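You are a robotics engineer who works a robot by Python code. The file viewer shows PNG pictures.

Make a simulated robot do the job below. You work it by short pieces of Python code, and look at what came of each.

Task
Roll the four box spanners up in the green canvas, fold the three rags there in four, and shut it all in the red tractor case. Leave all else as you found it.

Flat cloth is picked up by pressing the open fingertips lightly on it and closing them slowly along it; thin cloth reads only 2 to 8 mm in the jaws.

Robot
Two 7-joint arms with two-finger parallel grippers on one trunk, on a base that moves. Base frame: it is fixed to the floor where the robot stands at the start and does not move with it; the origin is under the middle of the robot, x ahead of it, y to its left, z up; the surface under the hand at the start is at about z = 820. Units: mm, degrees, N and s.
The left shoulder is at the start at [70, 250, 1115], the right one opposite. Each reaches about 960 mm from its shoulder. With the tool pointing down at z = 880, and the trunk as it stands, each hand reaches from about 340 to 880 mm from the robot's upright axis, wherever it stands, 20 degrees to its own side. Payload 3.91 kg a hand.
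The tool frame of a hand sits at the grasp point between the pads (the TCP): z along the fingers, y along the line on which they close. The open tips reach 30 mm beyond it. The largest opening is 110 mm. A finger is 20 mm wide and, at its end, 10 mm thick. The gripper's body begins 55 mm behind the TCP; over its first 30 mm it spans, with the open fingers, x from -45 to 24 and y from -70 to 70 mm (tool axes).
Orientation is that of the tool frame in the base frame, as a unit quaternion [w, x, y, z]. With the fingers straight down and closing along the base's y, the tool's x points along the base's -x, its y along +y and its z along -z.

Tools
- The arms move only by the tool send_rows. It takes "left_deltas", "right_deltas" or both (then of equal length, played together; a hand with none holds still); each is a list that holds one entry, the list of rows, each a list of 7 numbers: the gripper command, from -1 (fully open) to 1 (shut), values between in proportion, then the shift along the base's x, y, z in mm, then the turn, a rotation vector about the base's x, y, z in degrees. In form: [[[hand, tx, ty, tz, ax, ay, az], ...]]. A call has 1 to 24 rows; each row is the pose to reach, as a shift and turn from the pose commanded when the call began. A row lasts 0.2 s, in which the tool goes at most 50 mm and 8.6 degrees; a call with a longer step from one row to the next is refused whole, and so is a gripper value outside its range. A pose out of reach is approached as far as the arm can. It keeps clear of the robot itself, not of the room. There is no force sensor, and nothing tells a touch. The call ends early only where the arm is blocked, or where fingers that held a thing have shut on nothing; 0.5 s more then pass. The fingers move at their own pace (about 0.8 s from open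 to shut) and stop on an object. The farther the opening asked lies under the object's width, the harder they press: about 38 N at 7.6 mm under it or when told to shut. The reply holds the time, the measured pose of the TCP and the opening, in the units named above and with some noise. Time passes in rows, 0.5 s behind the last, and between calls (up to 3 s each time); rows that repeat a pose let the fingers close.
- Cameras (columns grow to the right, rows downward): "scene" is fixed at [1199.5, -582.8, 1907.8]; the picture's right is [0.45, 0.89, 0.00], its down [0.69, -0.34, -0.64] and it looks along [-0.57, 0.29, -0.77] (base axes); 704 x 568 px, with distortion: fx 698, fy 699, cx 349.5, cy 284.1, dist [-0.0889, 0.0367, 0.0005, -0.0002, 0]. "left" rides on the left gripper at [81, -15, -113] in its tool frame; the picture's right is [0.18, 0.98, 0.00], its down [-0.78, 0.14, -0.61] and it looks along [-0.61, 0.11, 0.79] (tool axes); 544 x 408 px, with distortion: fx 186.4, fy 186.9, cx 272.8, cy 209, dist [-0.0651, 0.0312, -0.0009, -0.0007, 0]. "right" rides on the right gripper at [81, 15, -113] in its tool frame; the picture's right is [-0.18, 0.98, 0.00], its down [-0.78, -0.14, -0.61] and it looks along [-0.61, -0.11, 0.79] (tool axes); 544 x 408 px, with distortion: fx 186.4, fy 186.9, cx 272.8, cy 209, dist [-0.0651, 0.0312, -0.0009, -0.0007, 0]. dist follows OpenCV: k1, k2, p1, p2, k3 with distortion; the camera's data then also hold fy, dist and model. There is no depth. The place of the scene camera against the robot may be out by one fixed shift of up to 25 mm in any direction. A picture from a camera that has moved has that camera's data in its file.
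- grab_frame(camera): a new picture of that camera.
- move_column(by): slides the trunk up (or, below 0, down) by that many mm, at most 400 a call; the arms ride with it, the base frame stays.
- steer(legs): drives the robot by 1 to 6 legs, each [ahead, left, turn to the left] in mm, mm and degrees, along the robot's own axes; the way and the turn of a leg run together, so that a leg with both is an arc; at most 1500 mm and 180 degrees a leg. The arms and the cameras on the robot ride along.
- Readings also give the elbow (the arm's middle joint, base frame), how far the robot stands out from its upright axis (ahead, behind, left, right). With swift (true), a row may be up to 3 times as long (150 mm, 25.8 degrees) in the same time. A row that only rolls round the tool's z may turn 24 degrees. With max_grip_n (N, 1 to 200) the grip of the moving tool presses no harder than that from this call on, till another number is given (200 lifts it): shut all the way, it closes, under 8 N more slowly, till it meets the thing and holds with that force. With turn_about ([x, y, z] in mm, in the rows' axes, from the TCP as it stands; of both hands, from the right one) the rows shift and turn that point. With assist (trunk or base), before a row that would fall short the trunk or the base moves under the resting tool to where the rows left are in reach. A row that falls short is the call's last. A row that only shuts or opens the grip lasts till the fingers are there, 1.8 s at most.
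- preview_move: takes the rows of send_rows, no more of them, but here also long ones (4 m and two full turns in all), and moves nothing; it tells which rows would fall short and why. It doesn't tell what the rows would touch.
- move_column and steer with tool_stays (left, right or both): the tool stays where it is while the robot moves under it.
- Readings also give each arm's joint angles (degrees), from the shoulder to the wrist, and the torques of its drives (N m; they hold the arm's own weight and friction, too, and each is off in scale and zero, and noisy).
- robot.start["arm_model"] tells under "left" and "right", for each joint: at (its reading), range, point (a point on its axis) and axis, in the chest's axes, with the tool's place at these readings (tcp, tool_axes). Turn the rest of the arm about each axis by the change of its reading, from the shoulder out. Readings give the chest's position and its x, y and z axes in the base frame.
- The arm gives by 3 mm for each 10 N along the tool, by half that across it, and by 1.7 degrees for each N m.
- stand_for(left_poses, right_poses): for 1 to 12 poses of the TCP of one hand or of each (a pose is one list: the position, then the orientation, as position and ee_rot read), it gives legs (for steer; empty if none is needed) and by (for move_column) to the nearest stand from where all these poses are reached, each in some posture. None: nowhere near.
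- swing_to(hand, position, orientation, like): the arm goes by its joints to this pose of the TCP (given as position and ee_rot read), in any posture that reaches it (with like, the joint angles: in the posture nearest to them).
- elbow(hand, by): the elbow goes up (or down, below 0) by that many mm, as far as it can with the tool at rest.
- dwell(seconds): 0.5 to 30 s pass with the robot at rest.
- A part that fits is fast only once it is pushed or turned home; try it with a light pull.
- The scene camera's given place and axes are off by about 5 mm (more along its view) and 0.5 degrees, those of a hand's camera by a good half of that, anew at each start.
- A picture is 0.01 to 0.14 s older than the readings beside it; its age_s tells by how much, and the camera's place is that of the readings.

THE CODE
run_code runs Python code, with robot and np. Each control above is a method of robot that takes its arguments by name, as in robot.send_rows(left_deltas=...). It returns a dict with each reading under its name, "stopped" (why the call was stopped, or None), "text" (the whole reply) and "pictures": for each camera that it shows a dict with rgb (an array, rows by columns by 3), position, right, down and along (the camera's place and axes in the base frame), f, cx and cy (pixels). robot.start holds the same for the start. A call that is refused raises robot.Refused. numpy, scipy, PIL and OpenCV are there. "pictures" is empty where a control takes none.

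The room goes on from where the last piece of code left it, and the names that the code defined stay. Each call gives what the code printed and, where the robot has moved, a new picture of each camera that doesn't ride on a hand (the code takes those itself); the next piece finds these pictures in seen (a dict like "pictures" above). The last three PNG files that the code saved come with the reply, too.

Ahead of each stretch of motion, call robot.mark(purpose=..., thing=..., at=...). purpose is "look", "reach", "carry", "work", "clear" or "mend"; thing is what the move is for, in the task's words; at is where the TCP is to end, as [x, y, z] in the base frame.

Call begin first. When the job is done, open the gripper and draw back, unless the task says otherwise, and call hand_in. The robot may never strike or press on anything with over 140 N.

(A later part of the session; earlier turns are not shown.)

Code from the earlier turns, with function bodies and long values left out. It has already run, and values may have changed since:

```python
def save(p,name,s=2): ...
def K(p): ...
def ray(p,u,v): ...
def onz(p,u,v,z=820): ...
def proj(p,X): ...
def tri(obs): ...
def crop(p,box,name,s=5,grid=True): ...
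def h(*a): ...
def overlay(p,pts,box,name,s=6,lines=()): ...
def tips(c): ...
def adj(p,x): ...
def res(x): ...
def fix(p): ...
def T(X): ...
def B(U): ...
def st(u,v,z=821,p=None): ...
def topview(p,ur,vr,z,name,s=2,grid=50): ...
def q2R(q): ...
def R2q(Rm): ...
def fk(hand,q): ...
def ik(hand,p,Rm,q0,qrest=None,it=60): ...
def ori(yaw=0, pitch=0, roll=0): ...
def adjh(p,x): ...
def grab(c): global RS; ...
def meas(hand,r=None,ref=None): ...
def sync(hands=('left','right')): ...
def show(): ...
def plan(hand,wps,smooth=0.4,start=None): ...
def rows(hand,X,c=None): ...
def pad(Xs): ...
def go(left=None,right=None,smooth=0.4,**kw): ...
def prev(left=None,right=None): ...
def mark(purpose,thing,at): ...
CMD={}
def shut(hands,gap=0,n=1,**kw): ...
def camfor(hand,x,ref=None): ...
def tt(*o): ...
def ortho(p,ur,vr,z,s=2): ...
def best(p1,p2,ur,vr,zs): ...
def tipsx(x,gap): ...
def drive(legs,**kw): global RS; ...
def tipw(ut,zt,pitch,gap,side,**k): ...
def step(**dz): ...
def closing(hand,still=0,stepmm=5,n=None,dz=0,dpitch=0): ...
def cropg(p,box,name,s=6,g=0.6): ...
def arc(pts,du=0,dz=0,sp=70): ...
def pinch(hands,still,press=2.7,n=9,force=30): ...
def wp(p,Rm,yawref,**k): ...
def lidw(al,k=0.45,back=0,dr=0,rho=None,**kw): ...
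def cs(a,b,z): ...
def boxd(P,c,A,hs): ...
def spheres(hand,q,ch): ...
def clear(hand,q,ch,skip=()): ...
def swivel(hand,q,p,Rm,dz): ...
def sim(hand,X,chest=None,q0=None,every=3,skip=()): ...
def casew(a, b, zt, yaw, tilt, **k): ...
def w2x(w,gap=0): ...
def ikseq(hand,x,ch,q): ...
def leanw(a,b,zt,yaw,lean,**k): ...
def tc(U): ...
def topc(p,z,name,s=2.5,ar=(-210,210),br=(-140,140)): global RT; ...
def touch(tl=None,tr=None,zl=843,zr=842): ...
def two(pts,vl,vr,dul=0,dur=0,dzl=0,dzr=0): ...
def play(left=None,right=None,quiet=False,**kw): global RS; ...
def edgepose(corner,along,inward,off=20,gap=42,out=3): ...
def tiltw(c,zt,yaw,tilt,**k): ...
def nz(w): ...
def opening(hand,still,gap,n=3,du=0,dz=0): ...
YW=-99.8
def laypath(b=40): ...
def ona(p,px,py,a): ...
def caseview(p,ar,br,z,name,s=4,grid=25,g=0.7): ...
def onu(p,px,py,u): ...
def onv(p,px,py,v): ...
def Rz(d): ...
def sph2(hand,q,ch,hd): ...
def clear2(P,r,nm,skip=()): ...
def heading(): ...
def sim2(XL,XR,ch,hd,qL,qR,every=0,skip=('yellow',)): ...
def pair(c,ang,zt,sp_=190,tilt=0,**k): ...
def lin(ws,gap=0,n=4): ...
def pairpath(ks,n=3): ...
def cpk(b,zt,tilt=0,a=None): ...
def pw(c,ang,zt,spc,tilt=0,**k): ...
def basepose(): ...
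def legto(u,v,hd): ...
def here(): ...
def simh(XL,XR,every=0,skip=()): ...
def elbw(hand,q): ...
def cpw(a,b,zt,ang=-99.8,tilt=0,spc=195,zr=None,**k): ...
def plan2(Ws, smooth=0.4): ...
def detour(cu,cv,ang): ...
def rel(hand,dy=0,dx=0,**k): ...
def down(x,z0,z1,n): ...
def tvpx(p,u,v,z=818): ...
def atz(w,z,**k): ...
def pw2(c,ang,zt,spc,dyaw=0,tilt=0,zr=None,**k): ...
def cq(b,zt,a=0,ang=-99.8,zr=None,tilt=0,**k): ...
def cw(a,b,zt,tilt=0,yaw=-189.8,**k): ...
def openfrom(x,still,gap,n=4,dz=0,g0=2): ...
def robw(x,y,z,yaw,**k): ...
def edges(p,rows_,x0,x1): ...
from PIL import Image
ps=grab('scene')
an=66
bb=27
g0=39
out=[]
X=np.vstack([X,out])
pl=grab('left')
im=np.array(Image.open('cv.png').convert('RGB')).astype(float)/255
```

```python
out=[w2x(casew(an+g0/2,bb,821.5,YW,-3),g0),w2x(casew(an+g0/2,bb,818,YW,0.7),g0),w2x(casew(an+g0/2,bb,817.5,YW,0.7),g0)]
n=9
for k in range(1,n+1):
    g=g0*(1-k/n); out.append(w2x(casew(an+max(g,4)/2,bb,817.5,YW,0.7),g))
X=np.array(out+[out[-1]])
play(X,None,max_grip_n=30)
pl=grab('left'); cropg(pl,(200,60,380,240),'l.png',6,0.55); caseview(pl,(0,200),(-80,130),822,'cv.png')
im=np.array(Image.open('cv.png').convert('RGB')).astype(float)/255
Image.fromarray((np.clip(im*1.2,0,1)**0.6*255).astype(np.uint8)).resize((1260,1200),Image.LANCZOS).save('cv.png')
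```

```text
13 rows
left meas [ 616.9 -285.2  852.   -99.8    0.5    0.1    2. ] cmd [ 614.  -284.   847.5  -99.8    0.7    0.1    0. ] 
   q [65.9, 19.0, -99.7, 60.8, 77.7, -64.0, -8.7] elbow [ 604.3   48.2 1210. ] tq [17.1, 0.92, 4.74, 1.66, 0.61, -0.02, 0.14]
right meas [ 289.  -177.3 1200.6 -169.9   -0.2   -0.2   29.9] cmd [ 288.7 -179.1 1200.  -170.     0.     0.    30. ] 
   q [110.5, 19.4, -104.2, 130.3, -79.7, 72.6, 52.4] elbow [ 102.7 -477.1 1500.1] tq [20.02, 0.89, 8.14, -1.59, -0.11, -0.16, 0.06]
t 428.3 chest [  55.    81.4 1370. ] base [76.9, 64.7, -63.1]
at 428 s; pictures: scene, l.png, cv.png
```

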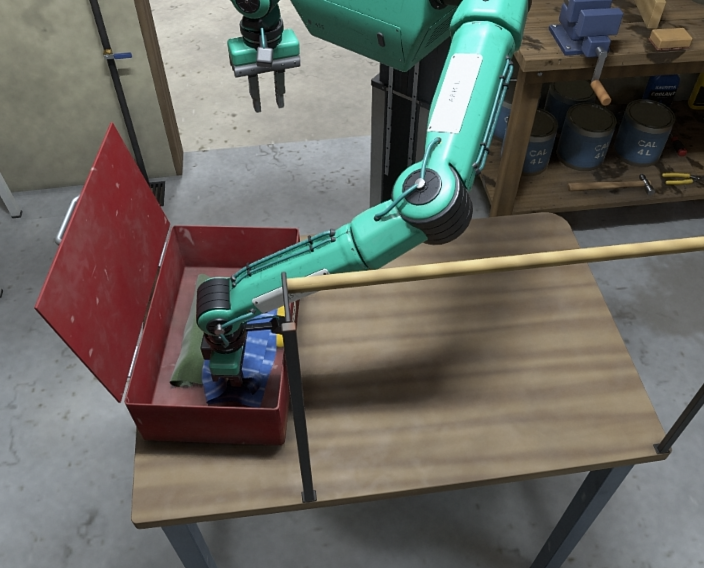

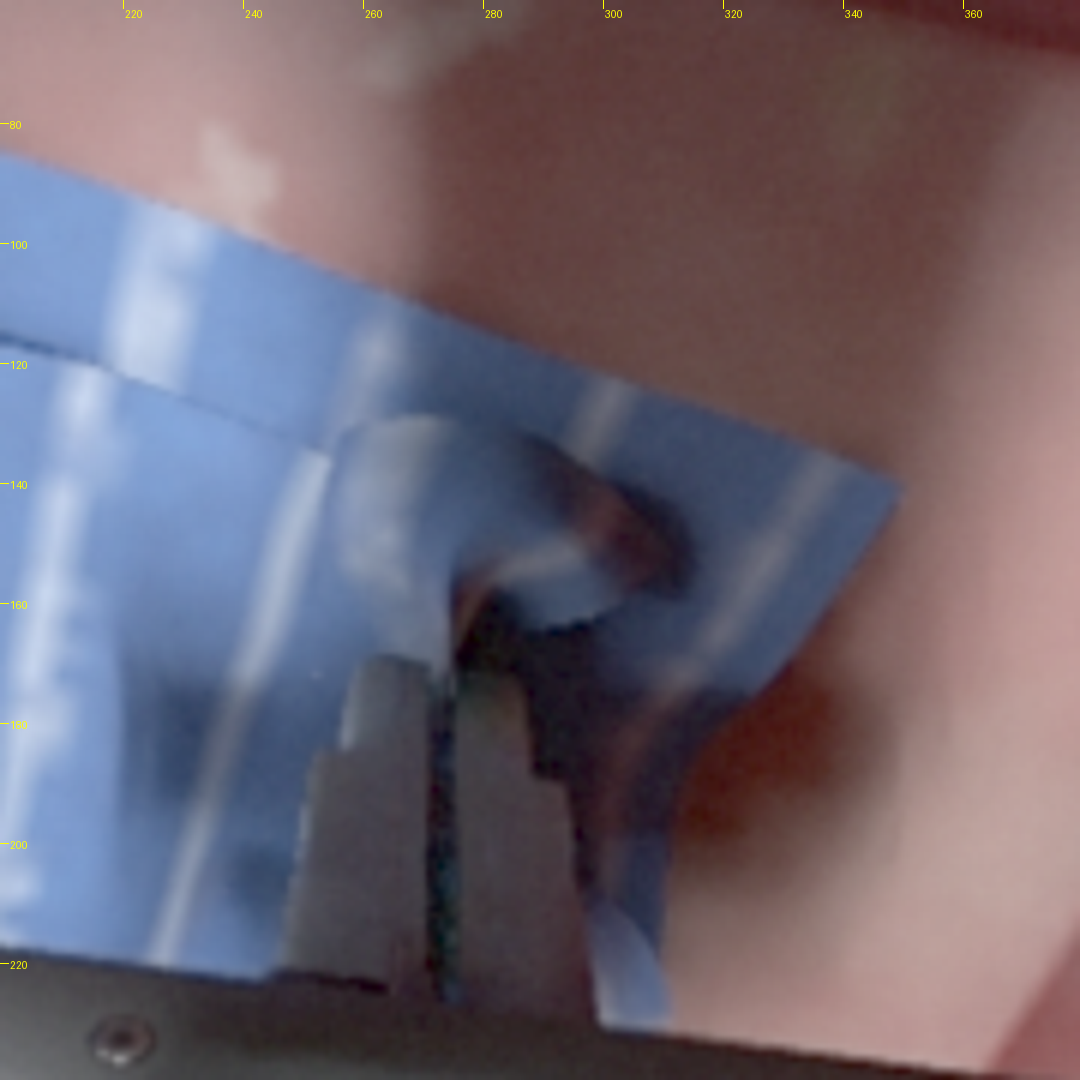

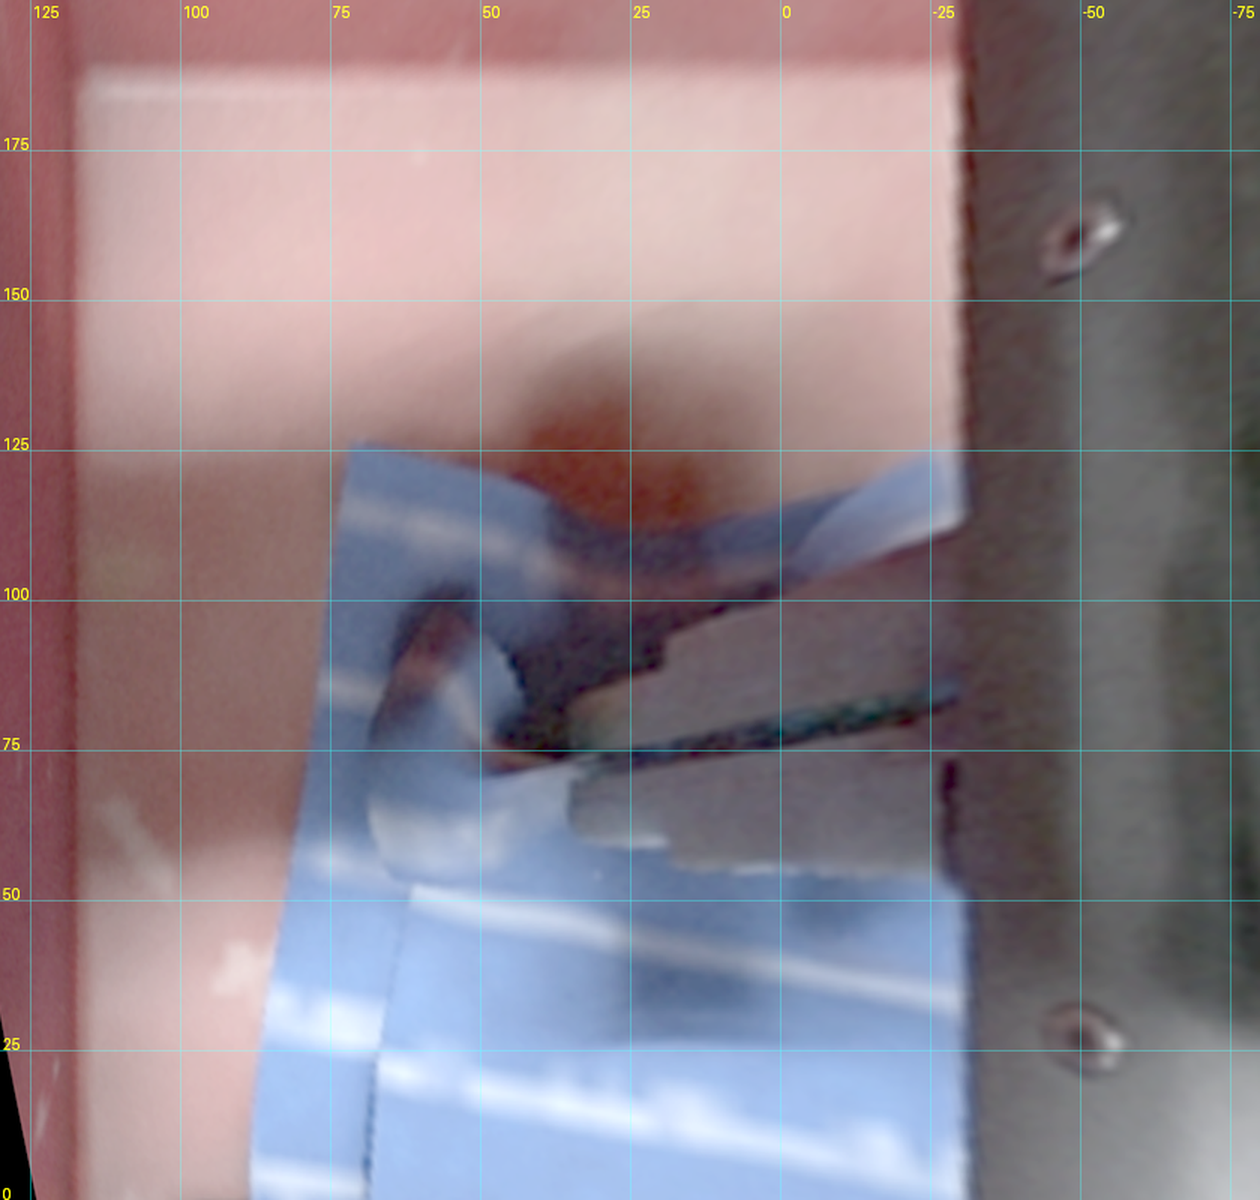

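```python
an=63; bb=28; g0=39
out=[w2x(casew(an+3,bb,823,YW,-1),0)]
for k in range(1,5):
    g=2+(g0-2)*k/4; tl=-1-5*min(1,k/2); out.append(w2x(casew(an+g/2,bb,821.5+(g/2+10)*np.sin(np.radians(-tl)),YW,tl),g))
tlt=lambda g:min(7,np.degrees(2.2/(g+10)))
out+=[w2x(casew(an+g0/2,bb,821.5,YW,-1),g0),w2x(casew(an+g0/2,bb,816.5,YW,tlt(g0)),g0),w2x(casew(an+g0/2,bb,816,YW,tlt(g0)),g0)]
for g in (34.5,30,25.5,21):
    out.append(w2x(casew(an+g/2,bb,816,YW,tlt(g)),g))
X=np.array(out)
play(X,None,max_grip_n=35)
def lookL(box=(200,60,380,240),z=822):
    global pl
    pl=grab('left'); cropg(pl,box,'l.png',6,0.55); caseview(pl,(0,200),(-80,130),z,'cv.png')
    im=np.array(Image.open('cv.png').convert('RGB')).astype(float)/255
    Image.fromarray((np.clip(im*1.2,0,1)**0.6*255).astype(np.uint8)).resize((1260,1200),Image.LANCZOS).save('cv.png')
lookL()
```

```text
12 rows
left meas [ 626.2 -285.7  851.8  -99.7    3.2    0.3   20.7] cmd [ 621.3 -284.3  845.9  -99.8    4.     0.7   21. ] 
   q [66.0, 18.7, -99.1, 57.8, 81.7, -64.5, -13.0] elbow [ 602.9   45.9 1209. ] tq [14.31, -1.82, 3.73, 3.16, 1.55, -0.48, 0.09]
right meas [ 289.2 -177.2 1200.6 -169.9   -0.2   -0.2   29.9] cmd [ 288.7 -179.1 1200.  -170.     0.     0.    30. ] 
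   q [110.7, 19.4, -104.0, 130.3, -79.5, 72.7, 52.3] elbow [ 102.7 -477.1 1500.1] tq [19.29, 0.9, 8.1, -1.78, -0.1, -0.18, 0.02]
t 431.2 chest [  55.4   81.6 1368.3] base [76.9, 64.7, -63.1]
at 431 s; pictures: scene, l.png, cv.png
```

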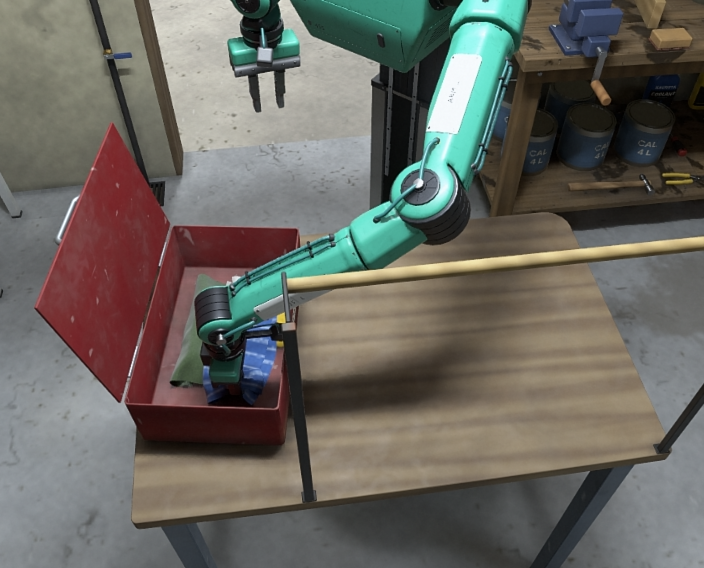

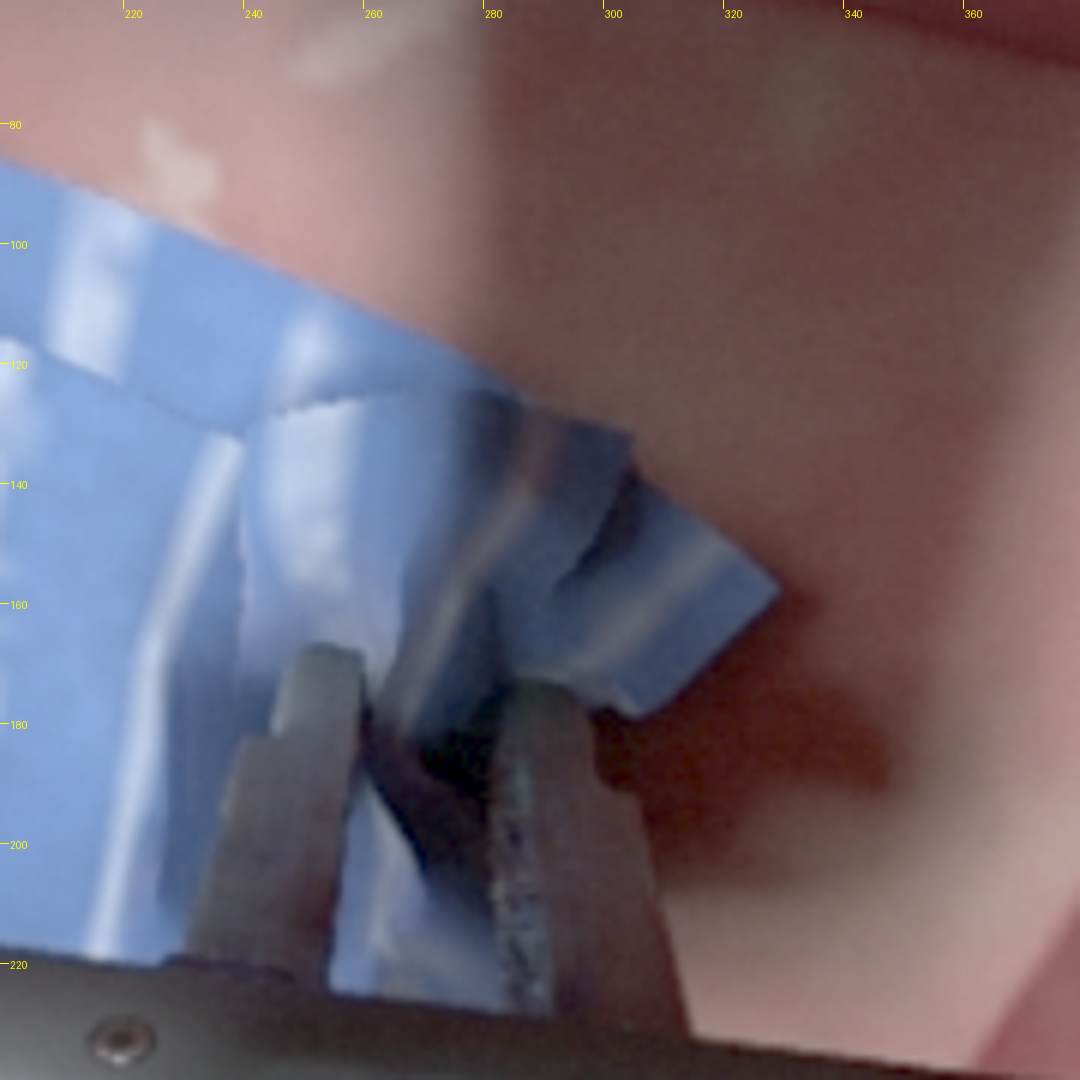

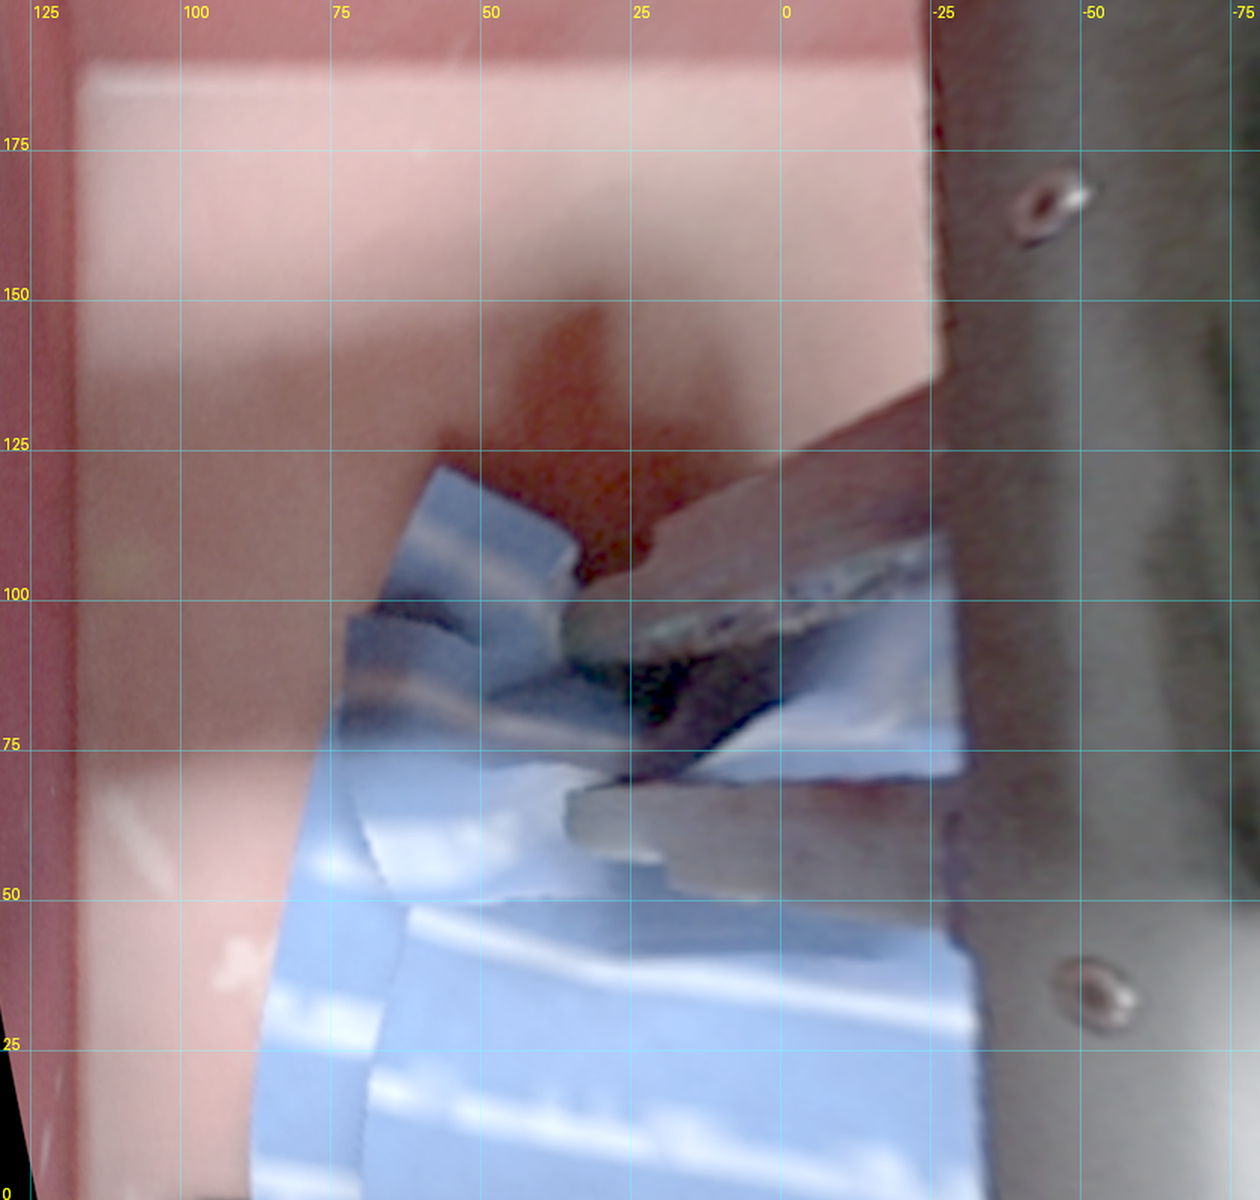

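```python
out=[w2x(casew(an+max(g,4)/2,bb,z,YW,tlt(g)),g) for g,z in ((16.5,816.5),(12,817),(7.5,817.5),(3,818),(0,818),(0,818.5))]
play(np.array(out),None,max_grip_n=35)
lookL(); Image.open('l.png').save('l0.png')
mark('work','blue rag',cs(-60,30,907))
X=plan('left',[casew(64,28,836,YW,4,sp=70),casew(54,28,868,YW,0,sp=110)],smooth=0.3)
play(X,None)
pl=grab('left'); cropg(pl,(200,60,380,240),'l.png',6,0.6); ps=grab('scene'); cropg(ps,(160,260,310,420),'s.png',6,0.6)
```

```text
6 rows
left meas [ 617.8 -284.2  851.9  -99.7    6.4    1.2    2.6] cmd [ 614.4 -283.1  848.3  -99.9    6.9    1.2    0. ] 
   q [65.4, 18.5, -97.8, 57.1, 84.3, -66.2, -14.9] elbow [ 601.7   46.4 1205.8] tq [18.17, 0.97, 5.5, 2.42, 0.92, -0.53, 0.09]
right meas [ 289.2 -177.3 1200.6 -169.9   -0.2   -0.2   29.9] cmd [ 288.7 -179.1 1200.  -170.     0.     0.    30. ] 
   q [110.7, 19.4, -104.0, 130.3, -79.5, 72.7, 52.3] elbow [ 102.7 -477.1 1500.1] tq [19.72, 1.53, 8.05, -1.79, -0.08, -0.18, 0.02]
t 437.4 chest [  55.5   81.3 1368.2] base [76.9, 64.7, -63.1]
5 rows
left meas [ 600.5 -280.9  898.8  -99.6    0.1   -0.1    2.6] cmd [ 600.  -280.6  898.   -99.8    0.     0.     0. ] 
   q [70.3, 22.5, -100.8, 71.3, 77.4, -67.0, -2.0] elbow [ 622.9   61.9 1239.1] tq [23.67, 2.65, 8.81, 0.57, 0.13, -0.21, 0.05]
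right meas [ 289.1 -177.7 1200.5 -169.9   -0.1   -0.2   29.9] cmd [ 288.7 -179.1 1200.  -170.     0.     0.    30. ] 
   q [110.6, 19.4, -104.1, 130.3, -79.6, 72.6, 52.3] elbow [ 102.7 -477.1 1500.1] tq [19.77, 0.98, 8.08, -1.61, -0.09, -0.17, 0.05]
t 438.7 chest [  55.3   80.8 1369.2] base [76.8, 64.7, -63.1]
at 439 s; pictures: scene, l0.png, l.png, s.png
```

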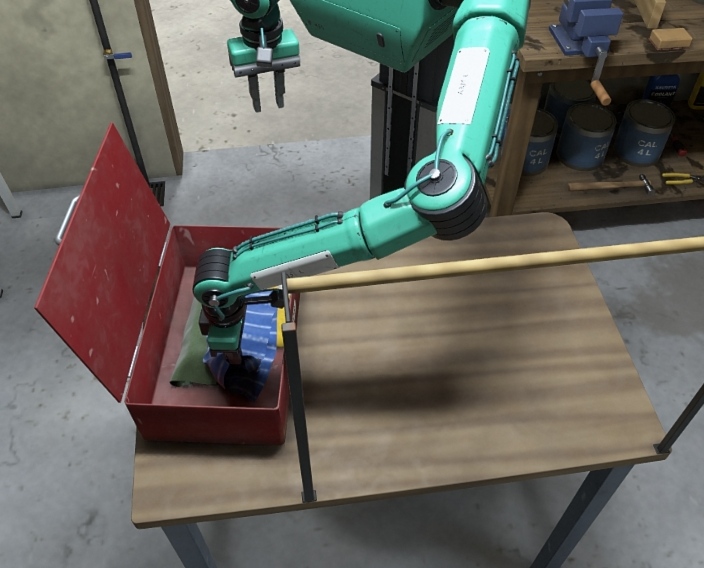

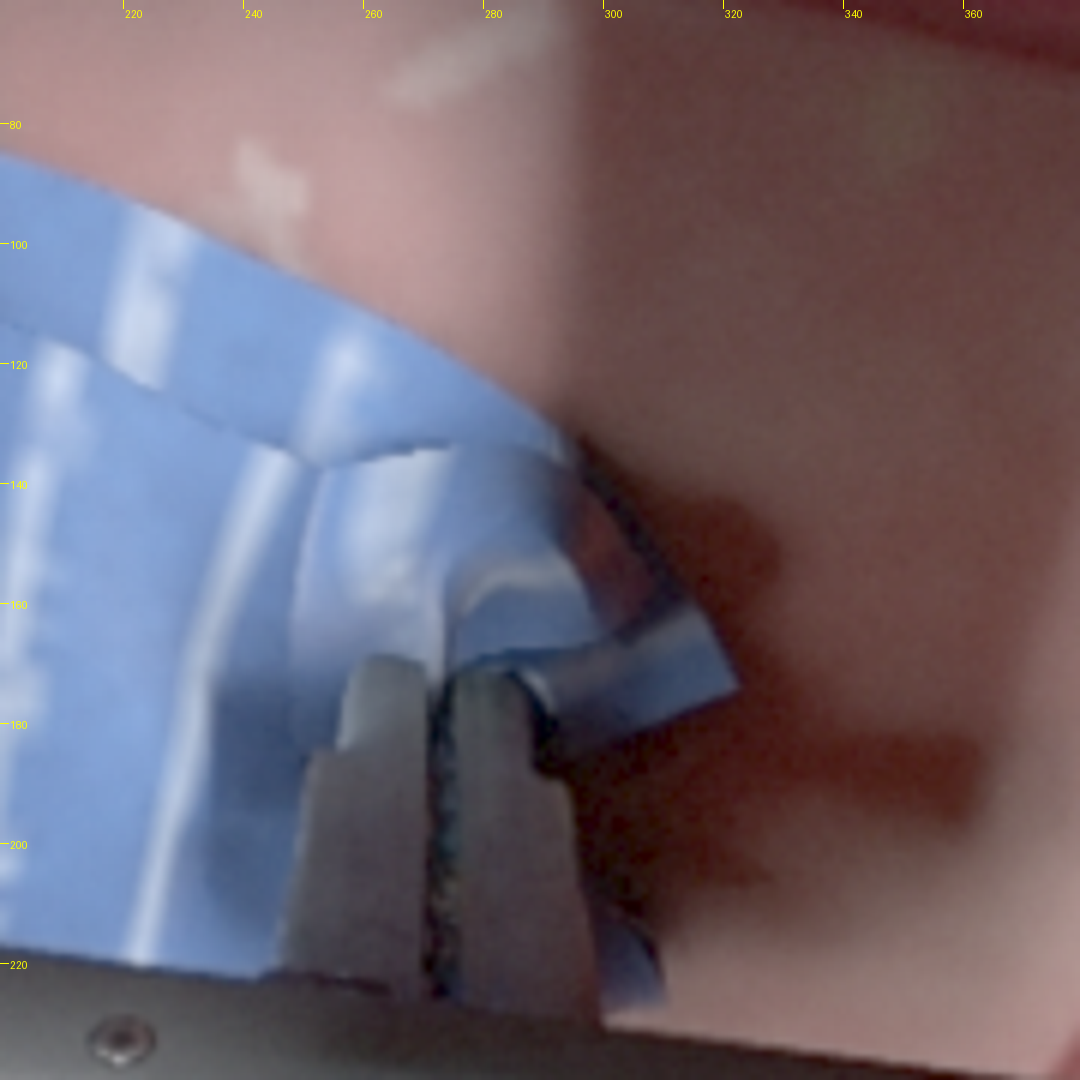

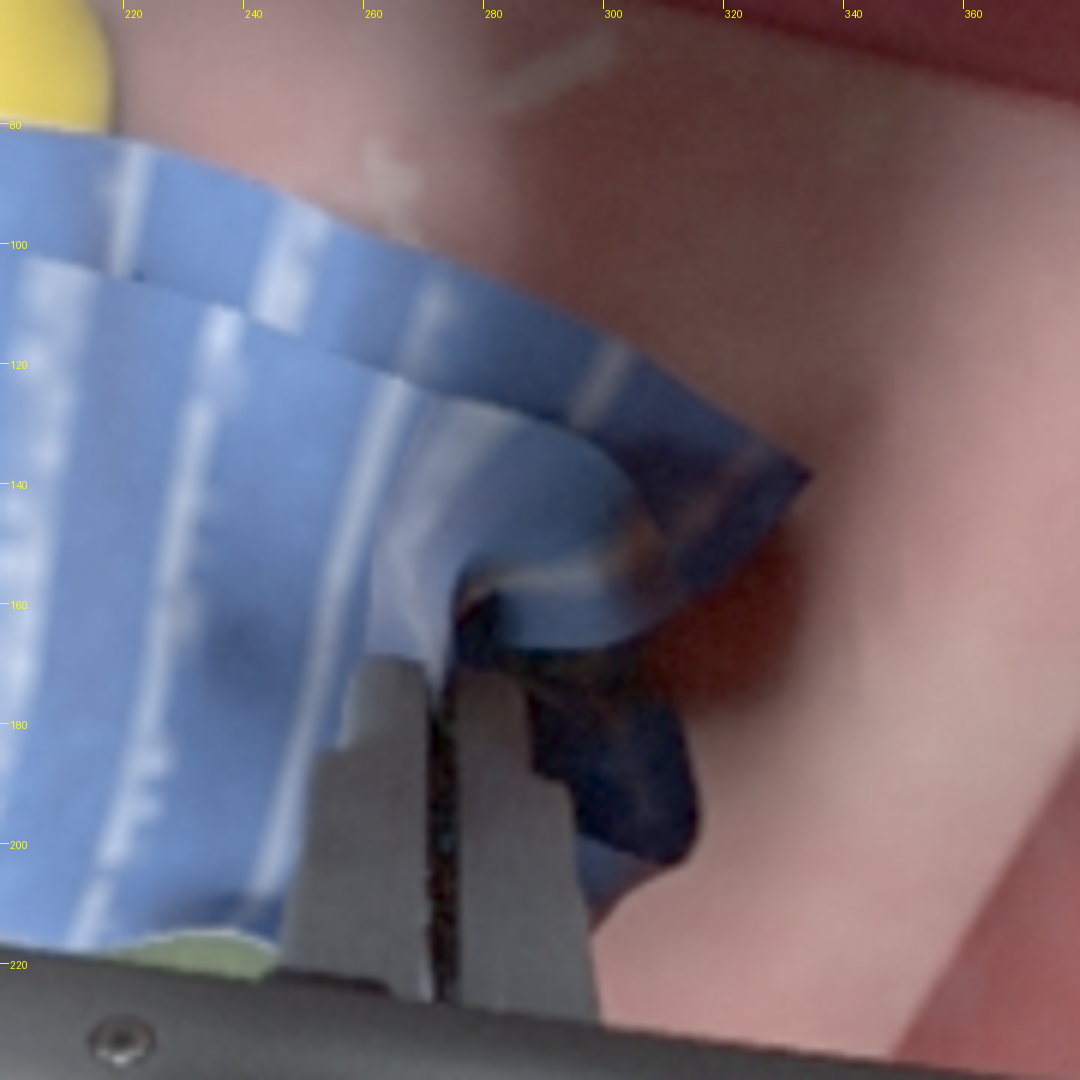

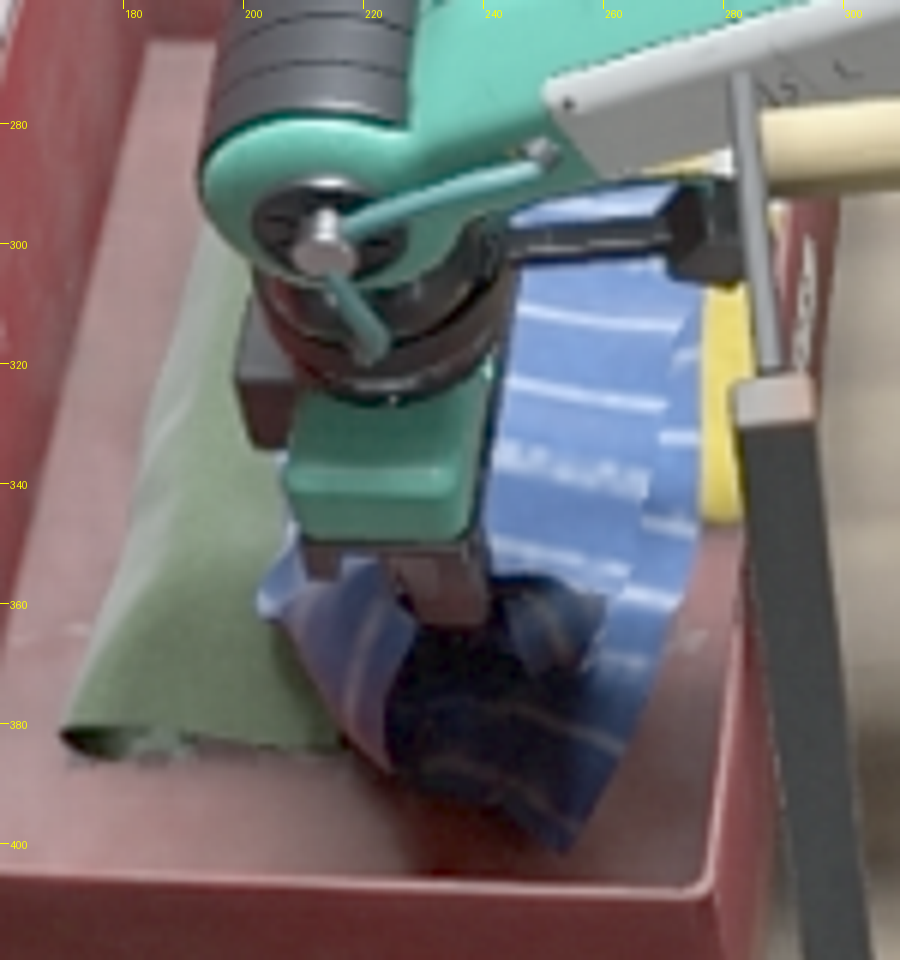

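```python
X=plan('left',[casew(22,26,900,YW,0,sp=110),casew(-30,27,902,YW,-8,sp=110),casew(-72,28,876,YW,-15,sp=90)],smooth=0.3)
ch,hd,qa,qb=here(); r,qa,qb=sim2(X,np.array([CMD['right']]*len(X)),ch,hd,qa,qb); print(r, len(X))
if r['left'][0][0]>10 and r['self'][0]>15:
    mark('work','blue rag',X[-1])
    play(X,None)
    pl=grab('left'); save(pl,'l.png'); ps=grab('scene'); cropg(ps,(160,260,310,420),'s.png',6,0.6)
```

```text
{'left': [(43, 'wallN', 'body', 8), 0, 38], 'right': [(225, 'lid', 'body', 0), 0, 14], 'self': (133, 'wrist', 'body', 9)} 10
10 rows
left meas [ 468.7 -257.7  905.5  -99.9  -14.7   -2.3    2.6] cmd [ 468.2 -257.8  905.  -100.1  -14.8   -2.6    0. ] 
   q [71.1, 17.9, -108.9, 93.5, 55.3, -75.2, 32.2] elbow [ 609.1   33.9 1239. ] tq [20.18, 1.19, 8.94, 1.62, -0.25, -0.24, 0.05]
right meas [ 288.9 -177.7 1200.5 -169.9   -0.2   -0.2   29.9] cmd [ 288.7 -179.1 1200.  -170.     0.     0.    30. ] 
   q [110.6, 19.4, -104.1, 130.3, -79.7, 72.6, 52.4] elbow [ 102.7 -477.1 1500.1] tq [19.63, 1.43, 8.09, -1.8, -0.12, -0.2, 0.02]
t 441.6 chest [  55.    81.2 1370. ] base [76.9, 64.7, -63.1]
at 442 s; pictures: scene, l.png, s.png
```

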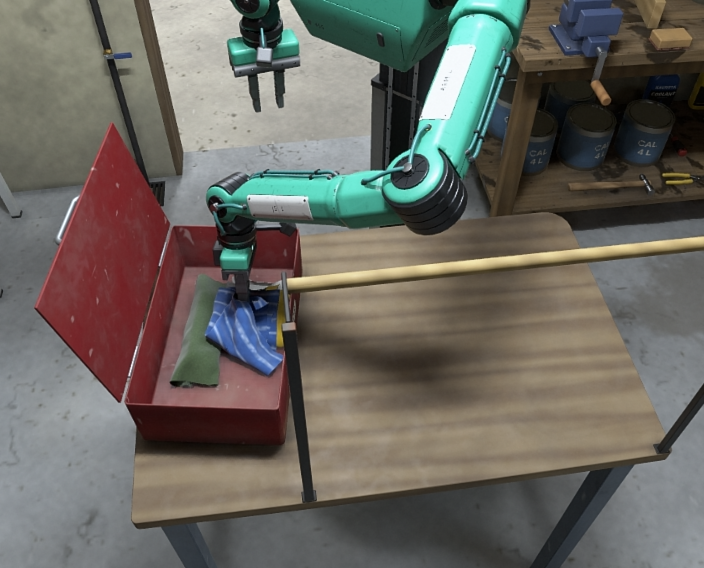

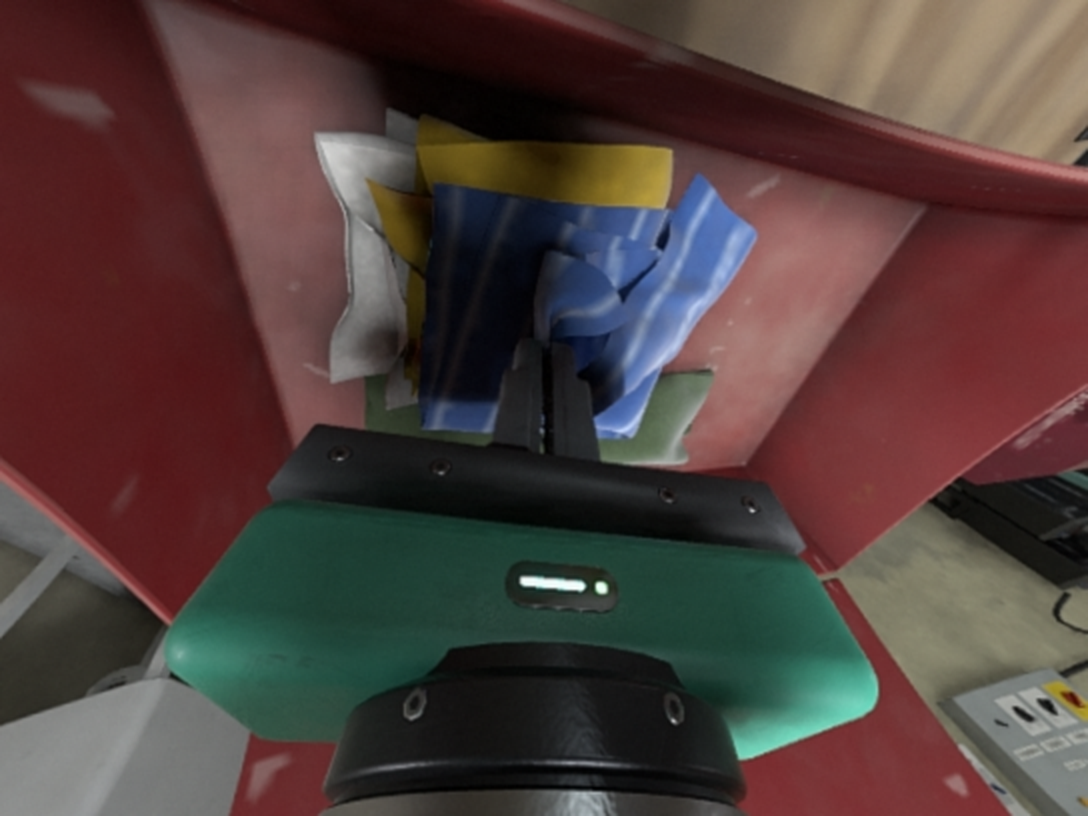

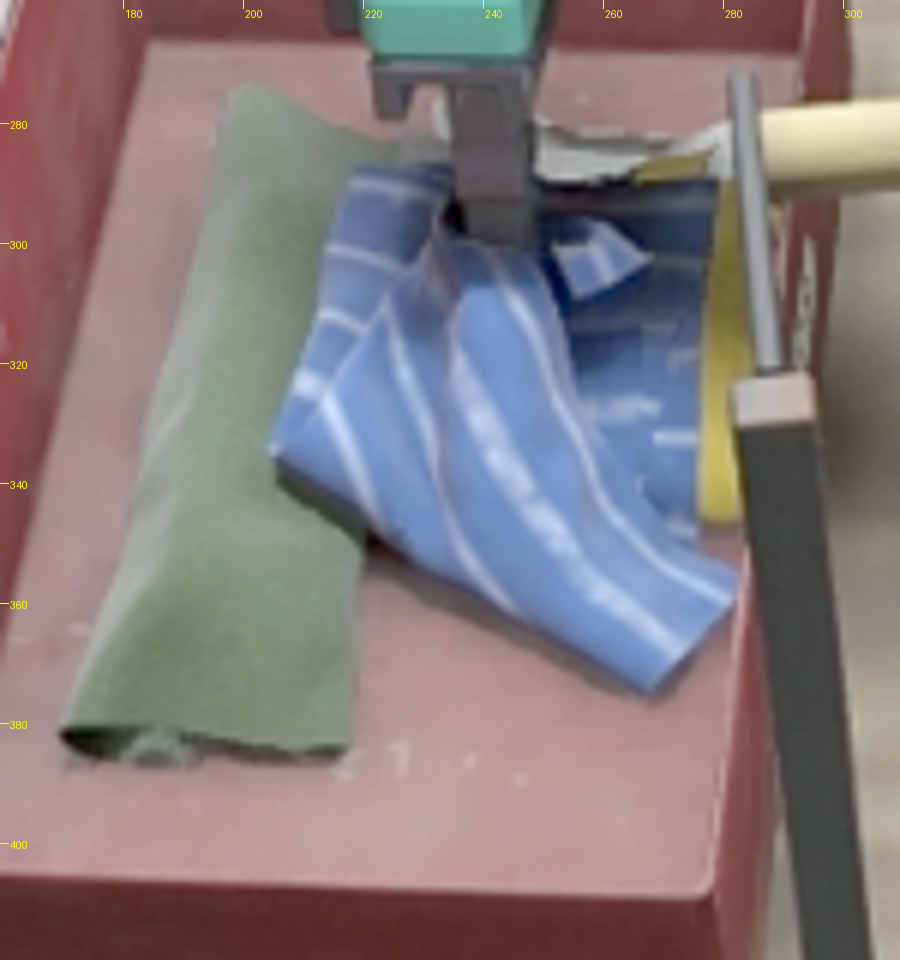

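```python
out=[]
for k in range(1,5):
    g=2.6+(44-2.6)*k/4; tl=-15+10*k/4
    out.append(w2x(casew(-72-(g-2.6)/2-2*k,28,876+1.0*k,YW,tl),g))
out=np.array(out)
X=plan('left',[casew(-104,28,900,YW,-3,sp=90),casew(-60,40,925,YW,0,sp=160),casew(0,55,925,YW,0,sp=160,gap=40)],smooth=0.3,start=out[-1])
X=np.vstack([out,X])
ch,hd,qa,qb=here(); r,qa,qb=sim2(X,np.array([CMD['right']]*len(X)),ch,hd,qa,qb); print(r, len(X))
if r['left'][0][0]>10 and r['self'][0]>15:
    mark('clear','blue rag',X[-1])
    play(X,None)
    pl=grab('left'); save(pl,'l.png'); ps=grab('scene'); cropg(ps,(160,260,310,420),'s.png',6,0.7); caseview(pl,(-180,120),(-100,130),850,'cv.png')
```

```text
{'left': [(35, 'wallN', 'body', 3), 0, 39], 'right': [(225, 'lid', 'body', 0), 0, 14], 'self': (120, 'wrist', 'body', 5)} 11
11 rows
left meas [ 552.7 -244.4  955.2  -99.8    0.2   -0.1   41.5] cmd [ 551.4 -244.8  955.   -99.8    0.     0.    40. ] 
   q [74.4, 28.7, -101.1, 89.6, 75.7, -71.4, 9.2] elbow [ 645.2   95.9 1268.1] tq [22.2, 2.44, 9.46, 1.63, -0.03, -0.15, 0.08]
right meas [ 289.1 -177.5 1200.6 -169.9   -0.2   -0.2   29.9] cmd [ 288.7 -179.1 1200.  -170.     0.     0.    30. ] 
   q [110.7, 19.4, -104.0, 130.3, -79.5, 72.7, 52.3] elbow [ 102.7 -477.1 1500.1] tq [19.4, 1.21, 7.95, -1.83, -0.11, -0.19, 0.0]
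t 444.2 chest [  55.2   81.2 1369.1] base [76.9, 64.7, -63.1]
at 444 s; pictures: scene, l.png, s.png, cv.png
```

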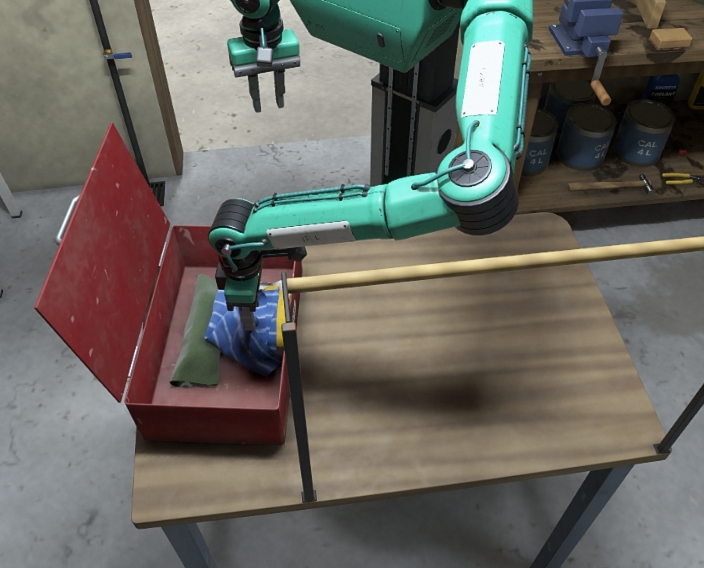

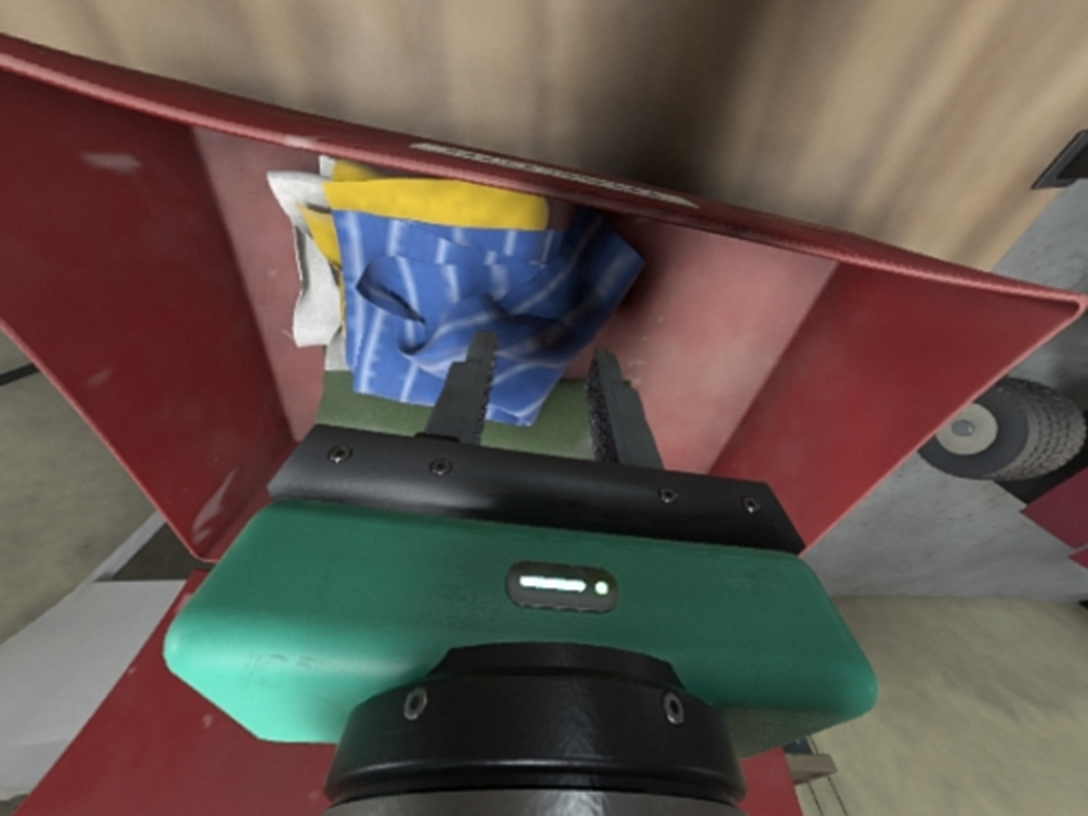

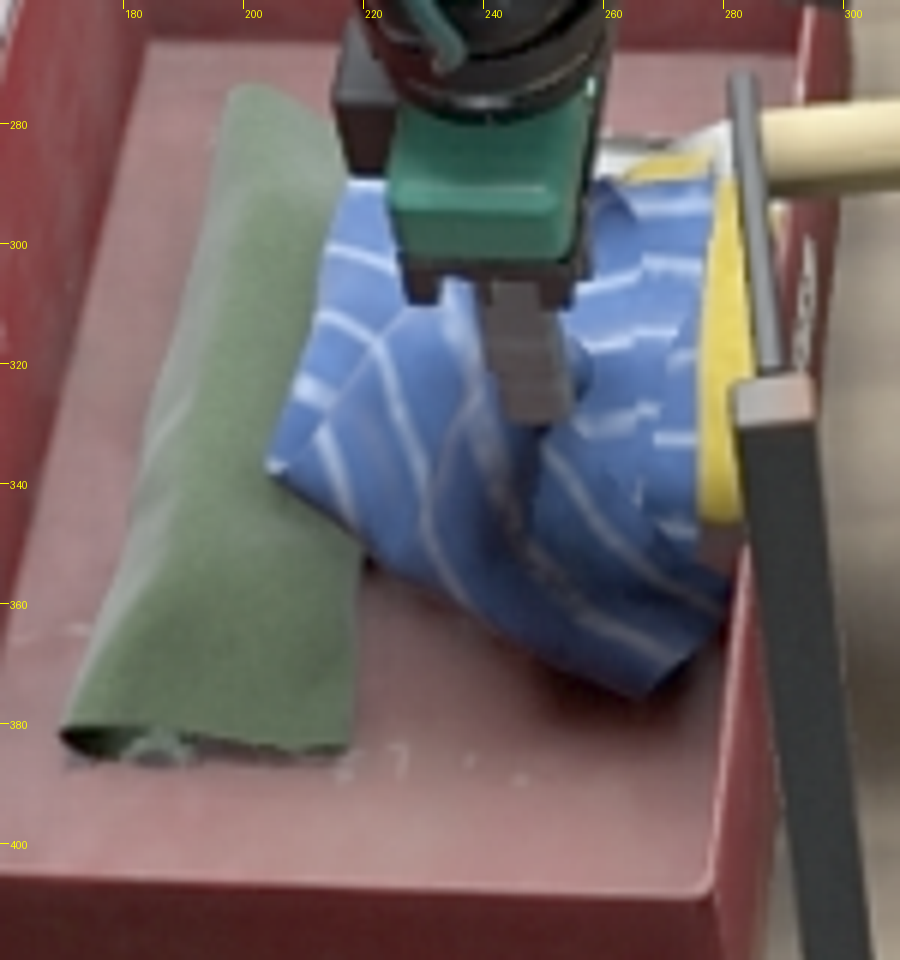

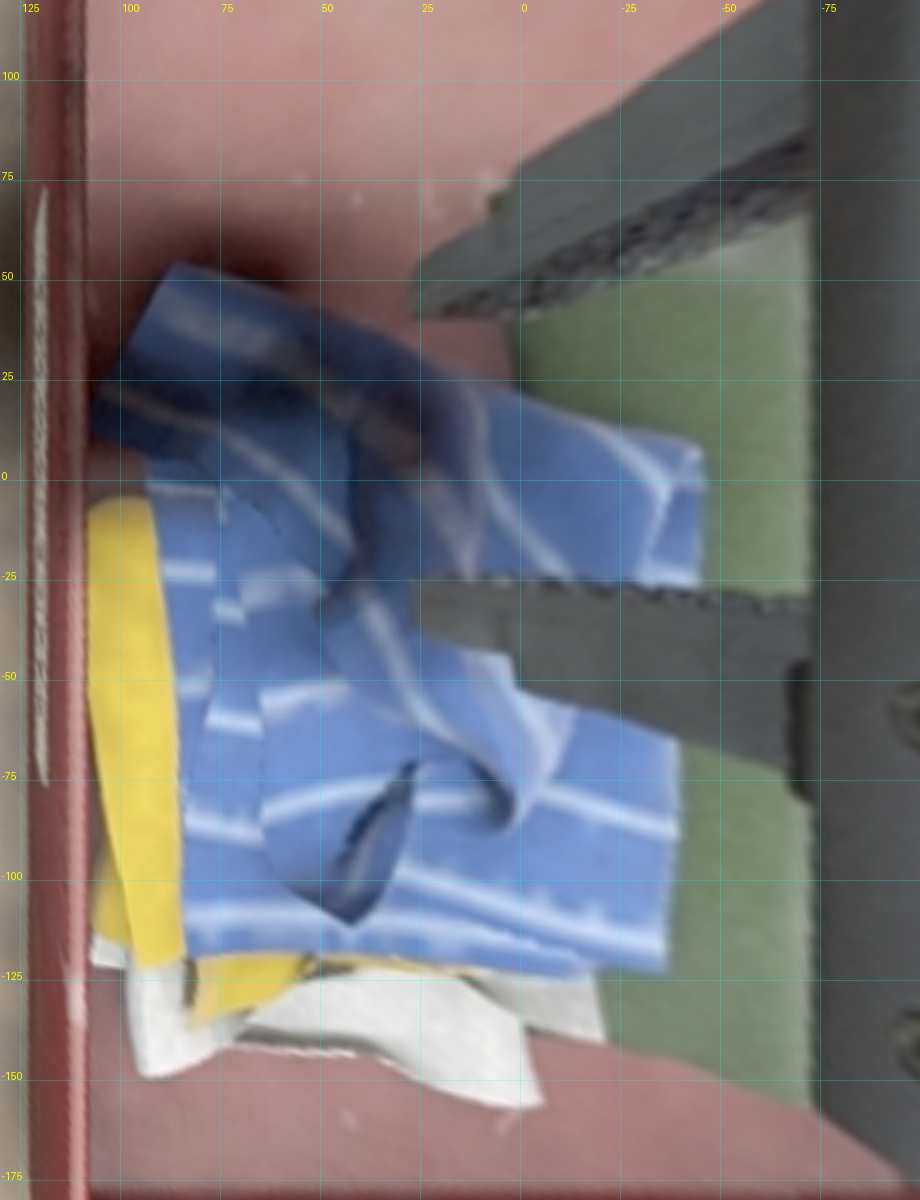

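```python
def tri(pa,ua,pb,ub):
    o1,d1=ray(pa,*ua); o2,d2=ray(pb,*ub)
    A=np.array([d1,-d2]).T; t=np.linalg.lstsq(A,o2-o1,rcond=None)[0]
    p1=o1+d1*t[0]; p2=o2+d2*t[1]
    return tc(T(p1)).round(0), tc(T(p2)).round(0)
cropg(pl,(160,85,340,225),'l.png',7,0.6); cropg(ps,(225,300,295,385),'s.png',13,0.55)
print('P2',tri(pl,(322.5,131),ps,(266,376)))
print('foldside',tri(pl,(265,212),ps,(204,337)))
print('near hem',tri(pl,(165,105),ps,(278,289.5)))
```

```text
P2 (array([ 64.,  80., 821.]), array([ 64.,  78., 821.]))
foldside (array([  8., -38., 857.]), array([  7., -39., 857.]))
near hem (array([-124.,   81.,  841.]), array([-124.,   82.,  841.]))
at 444 s; pictures: l.png, s.png
```

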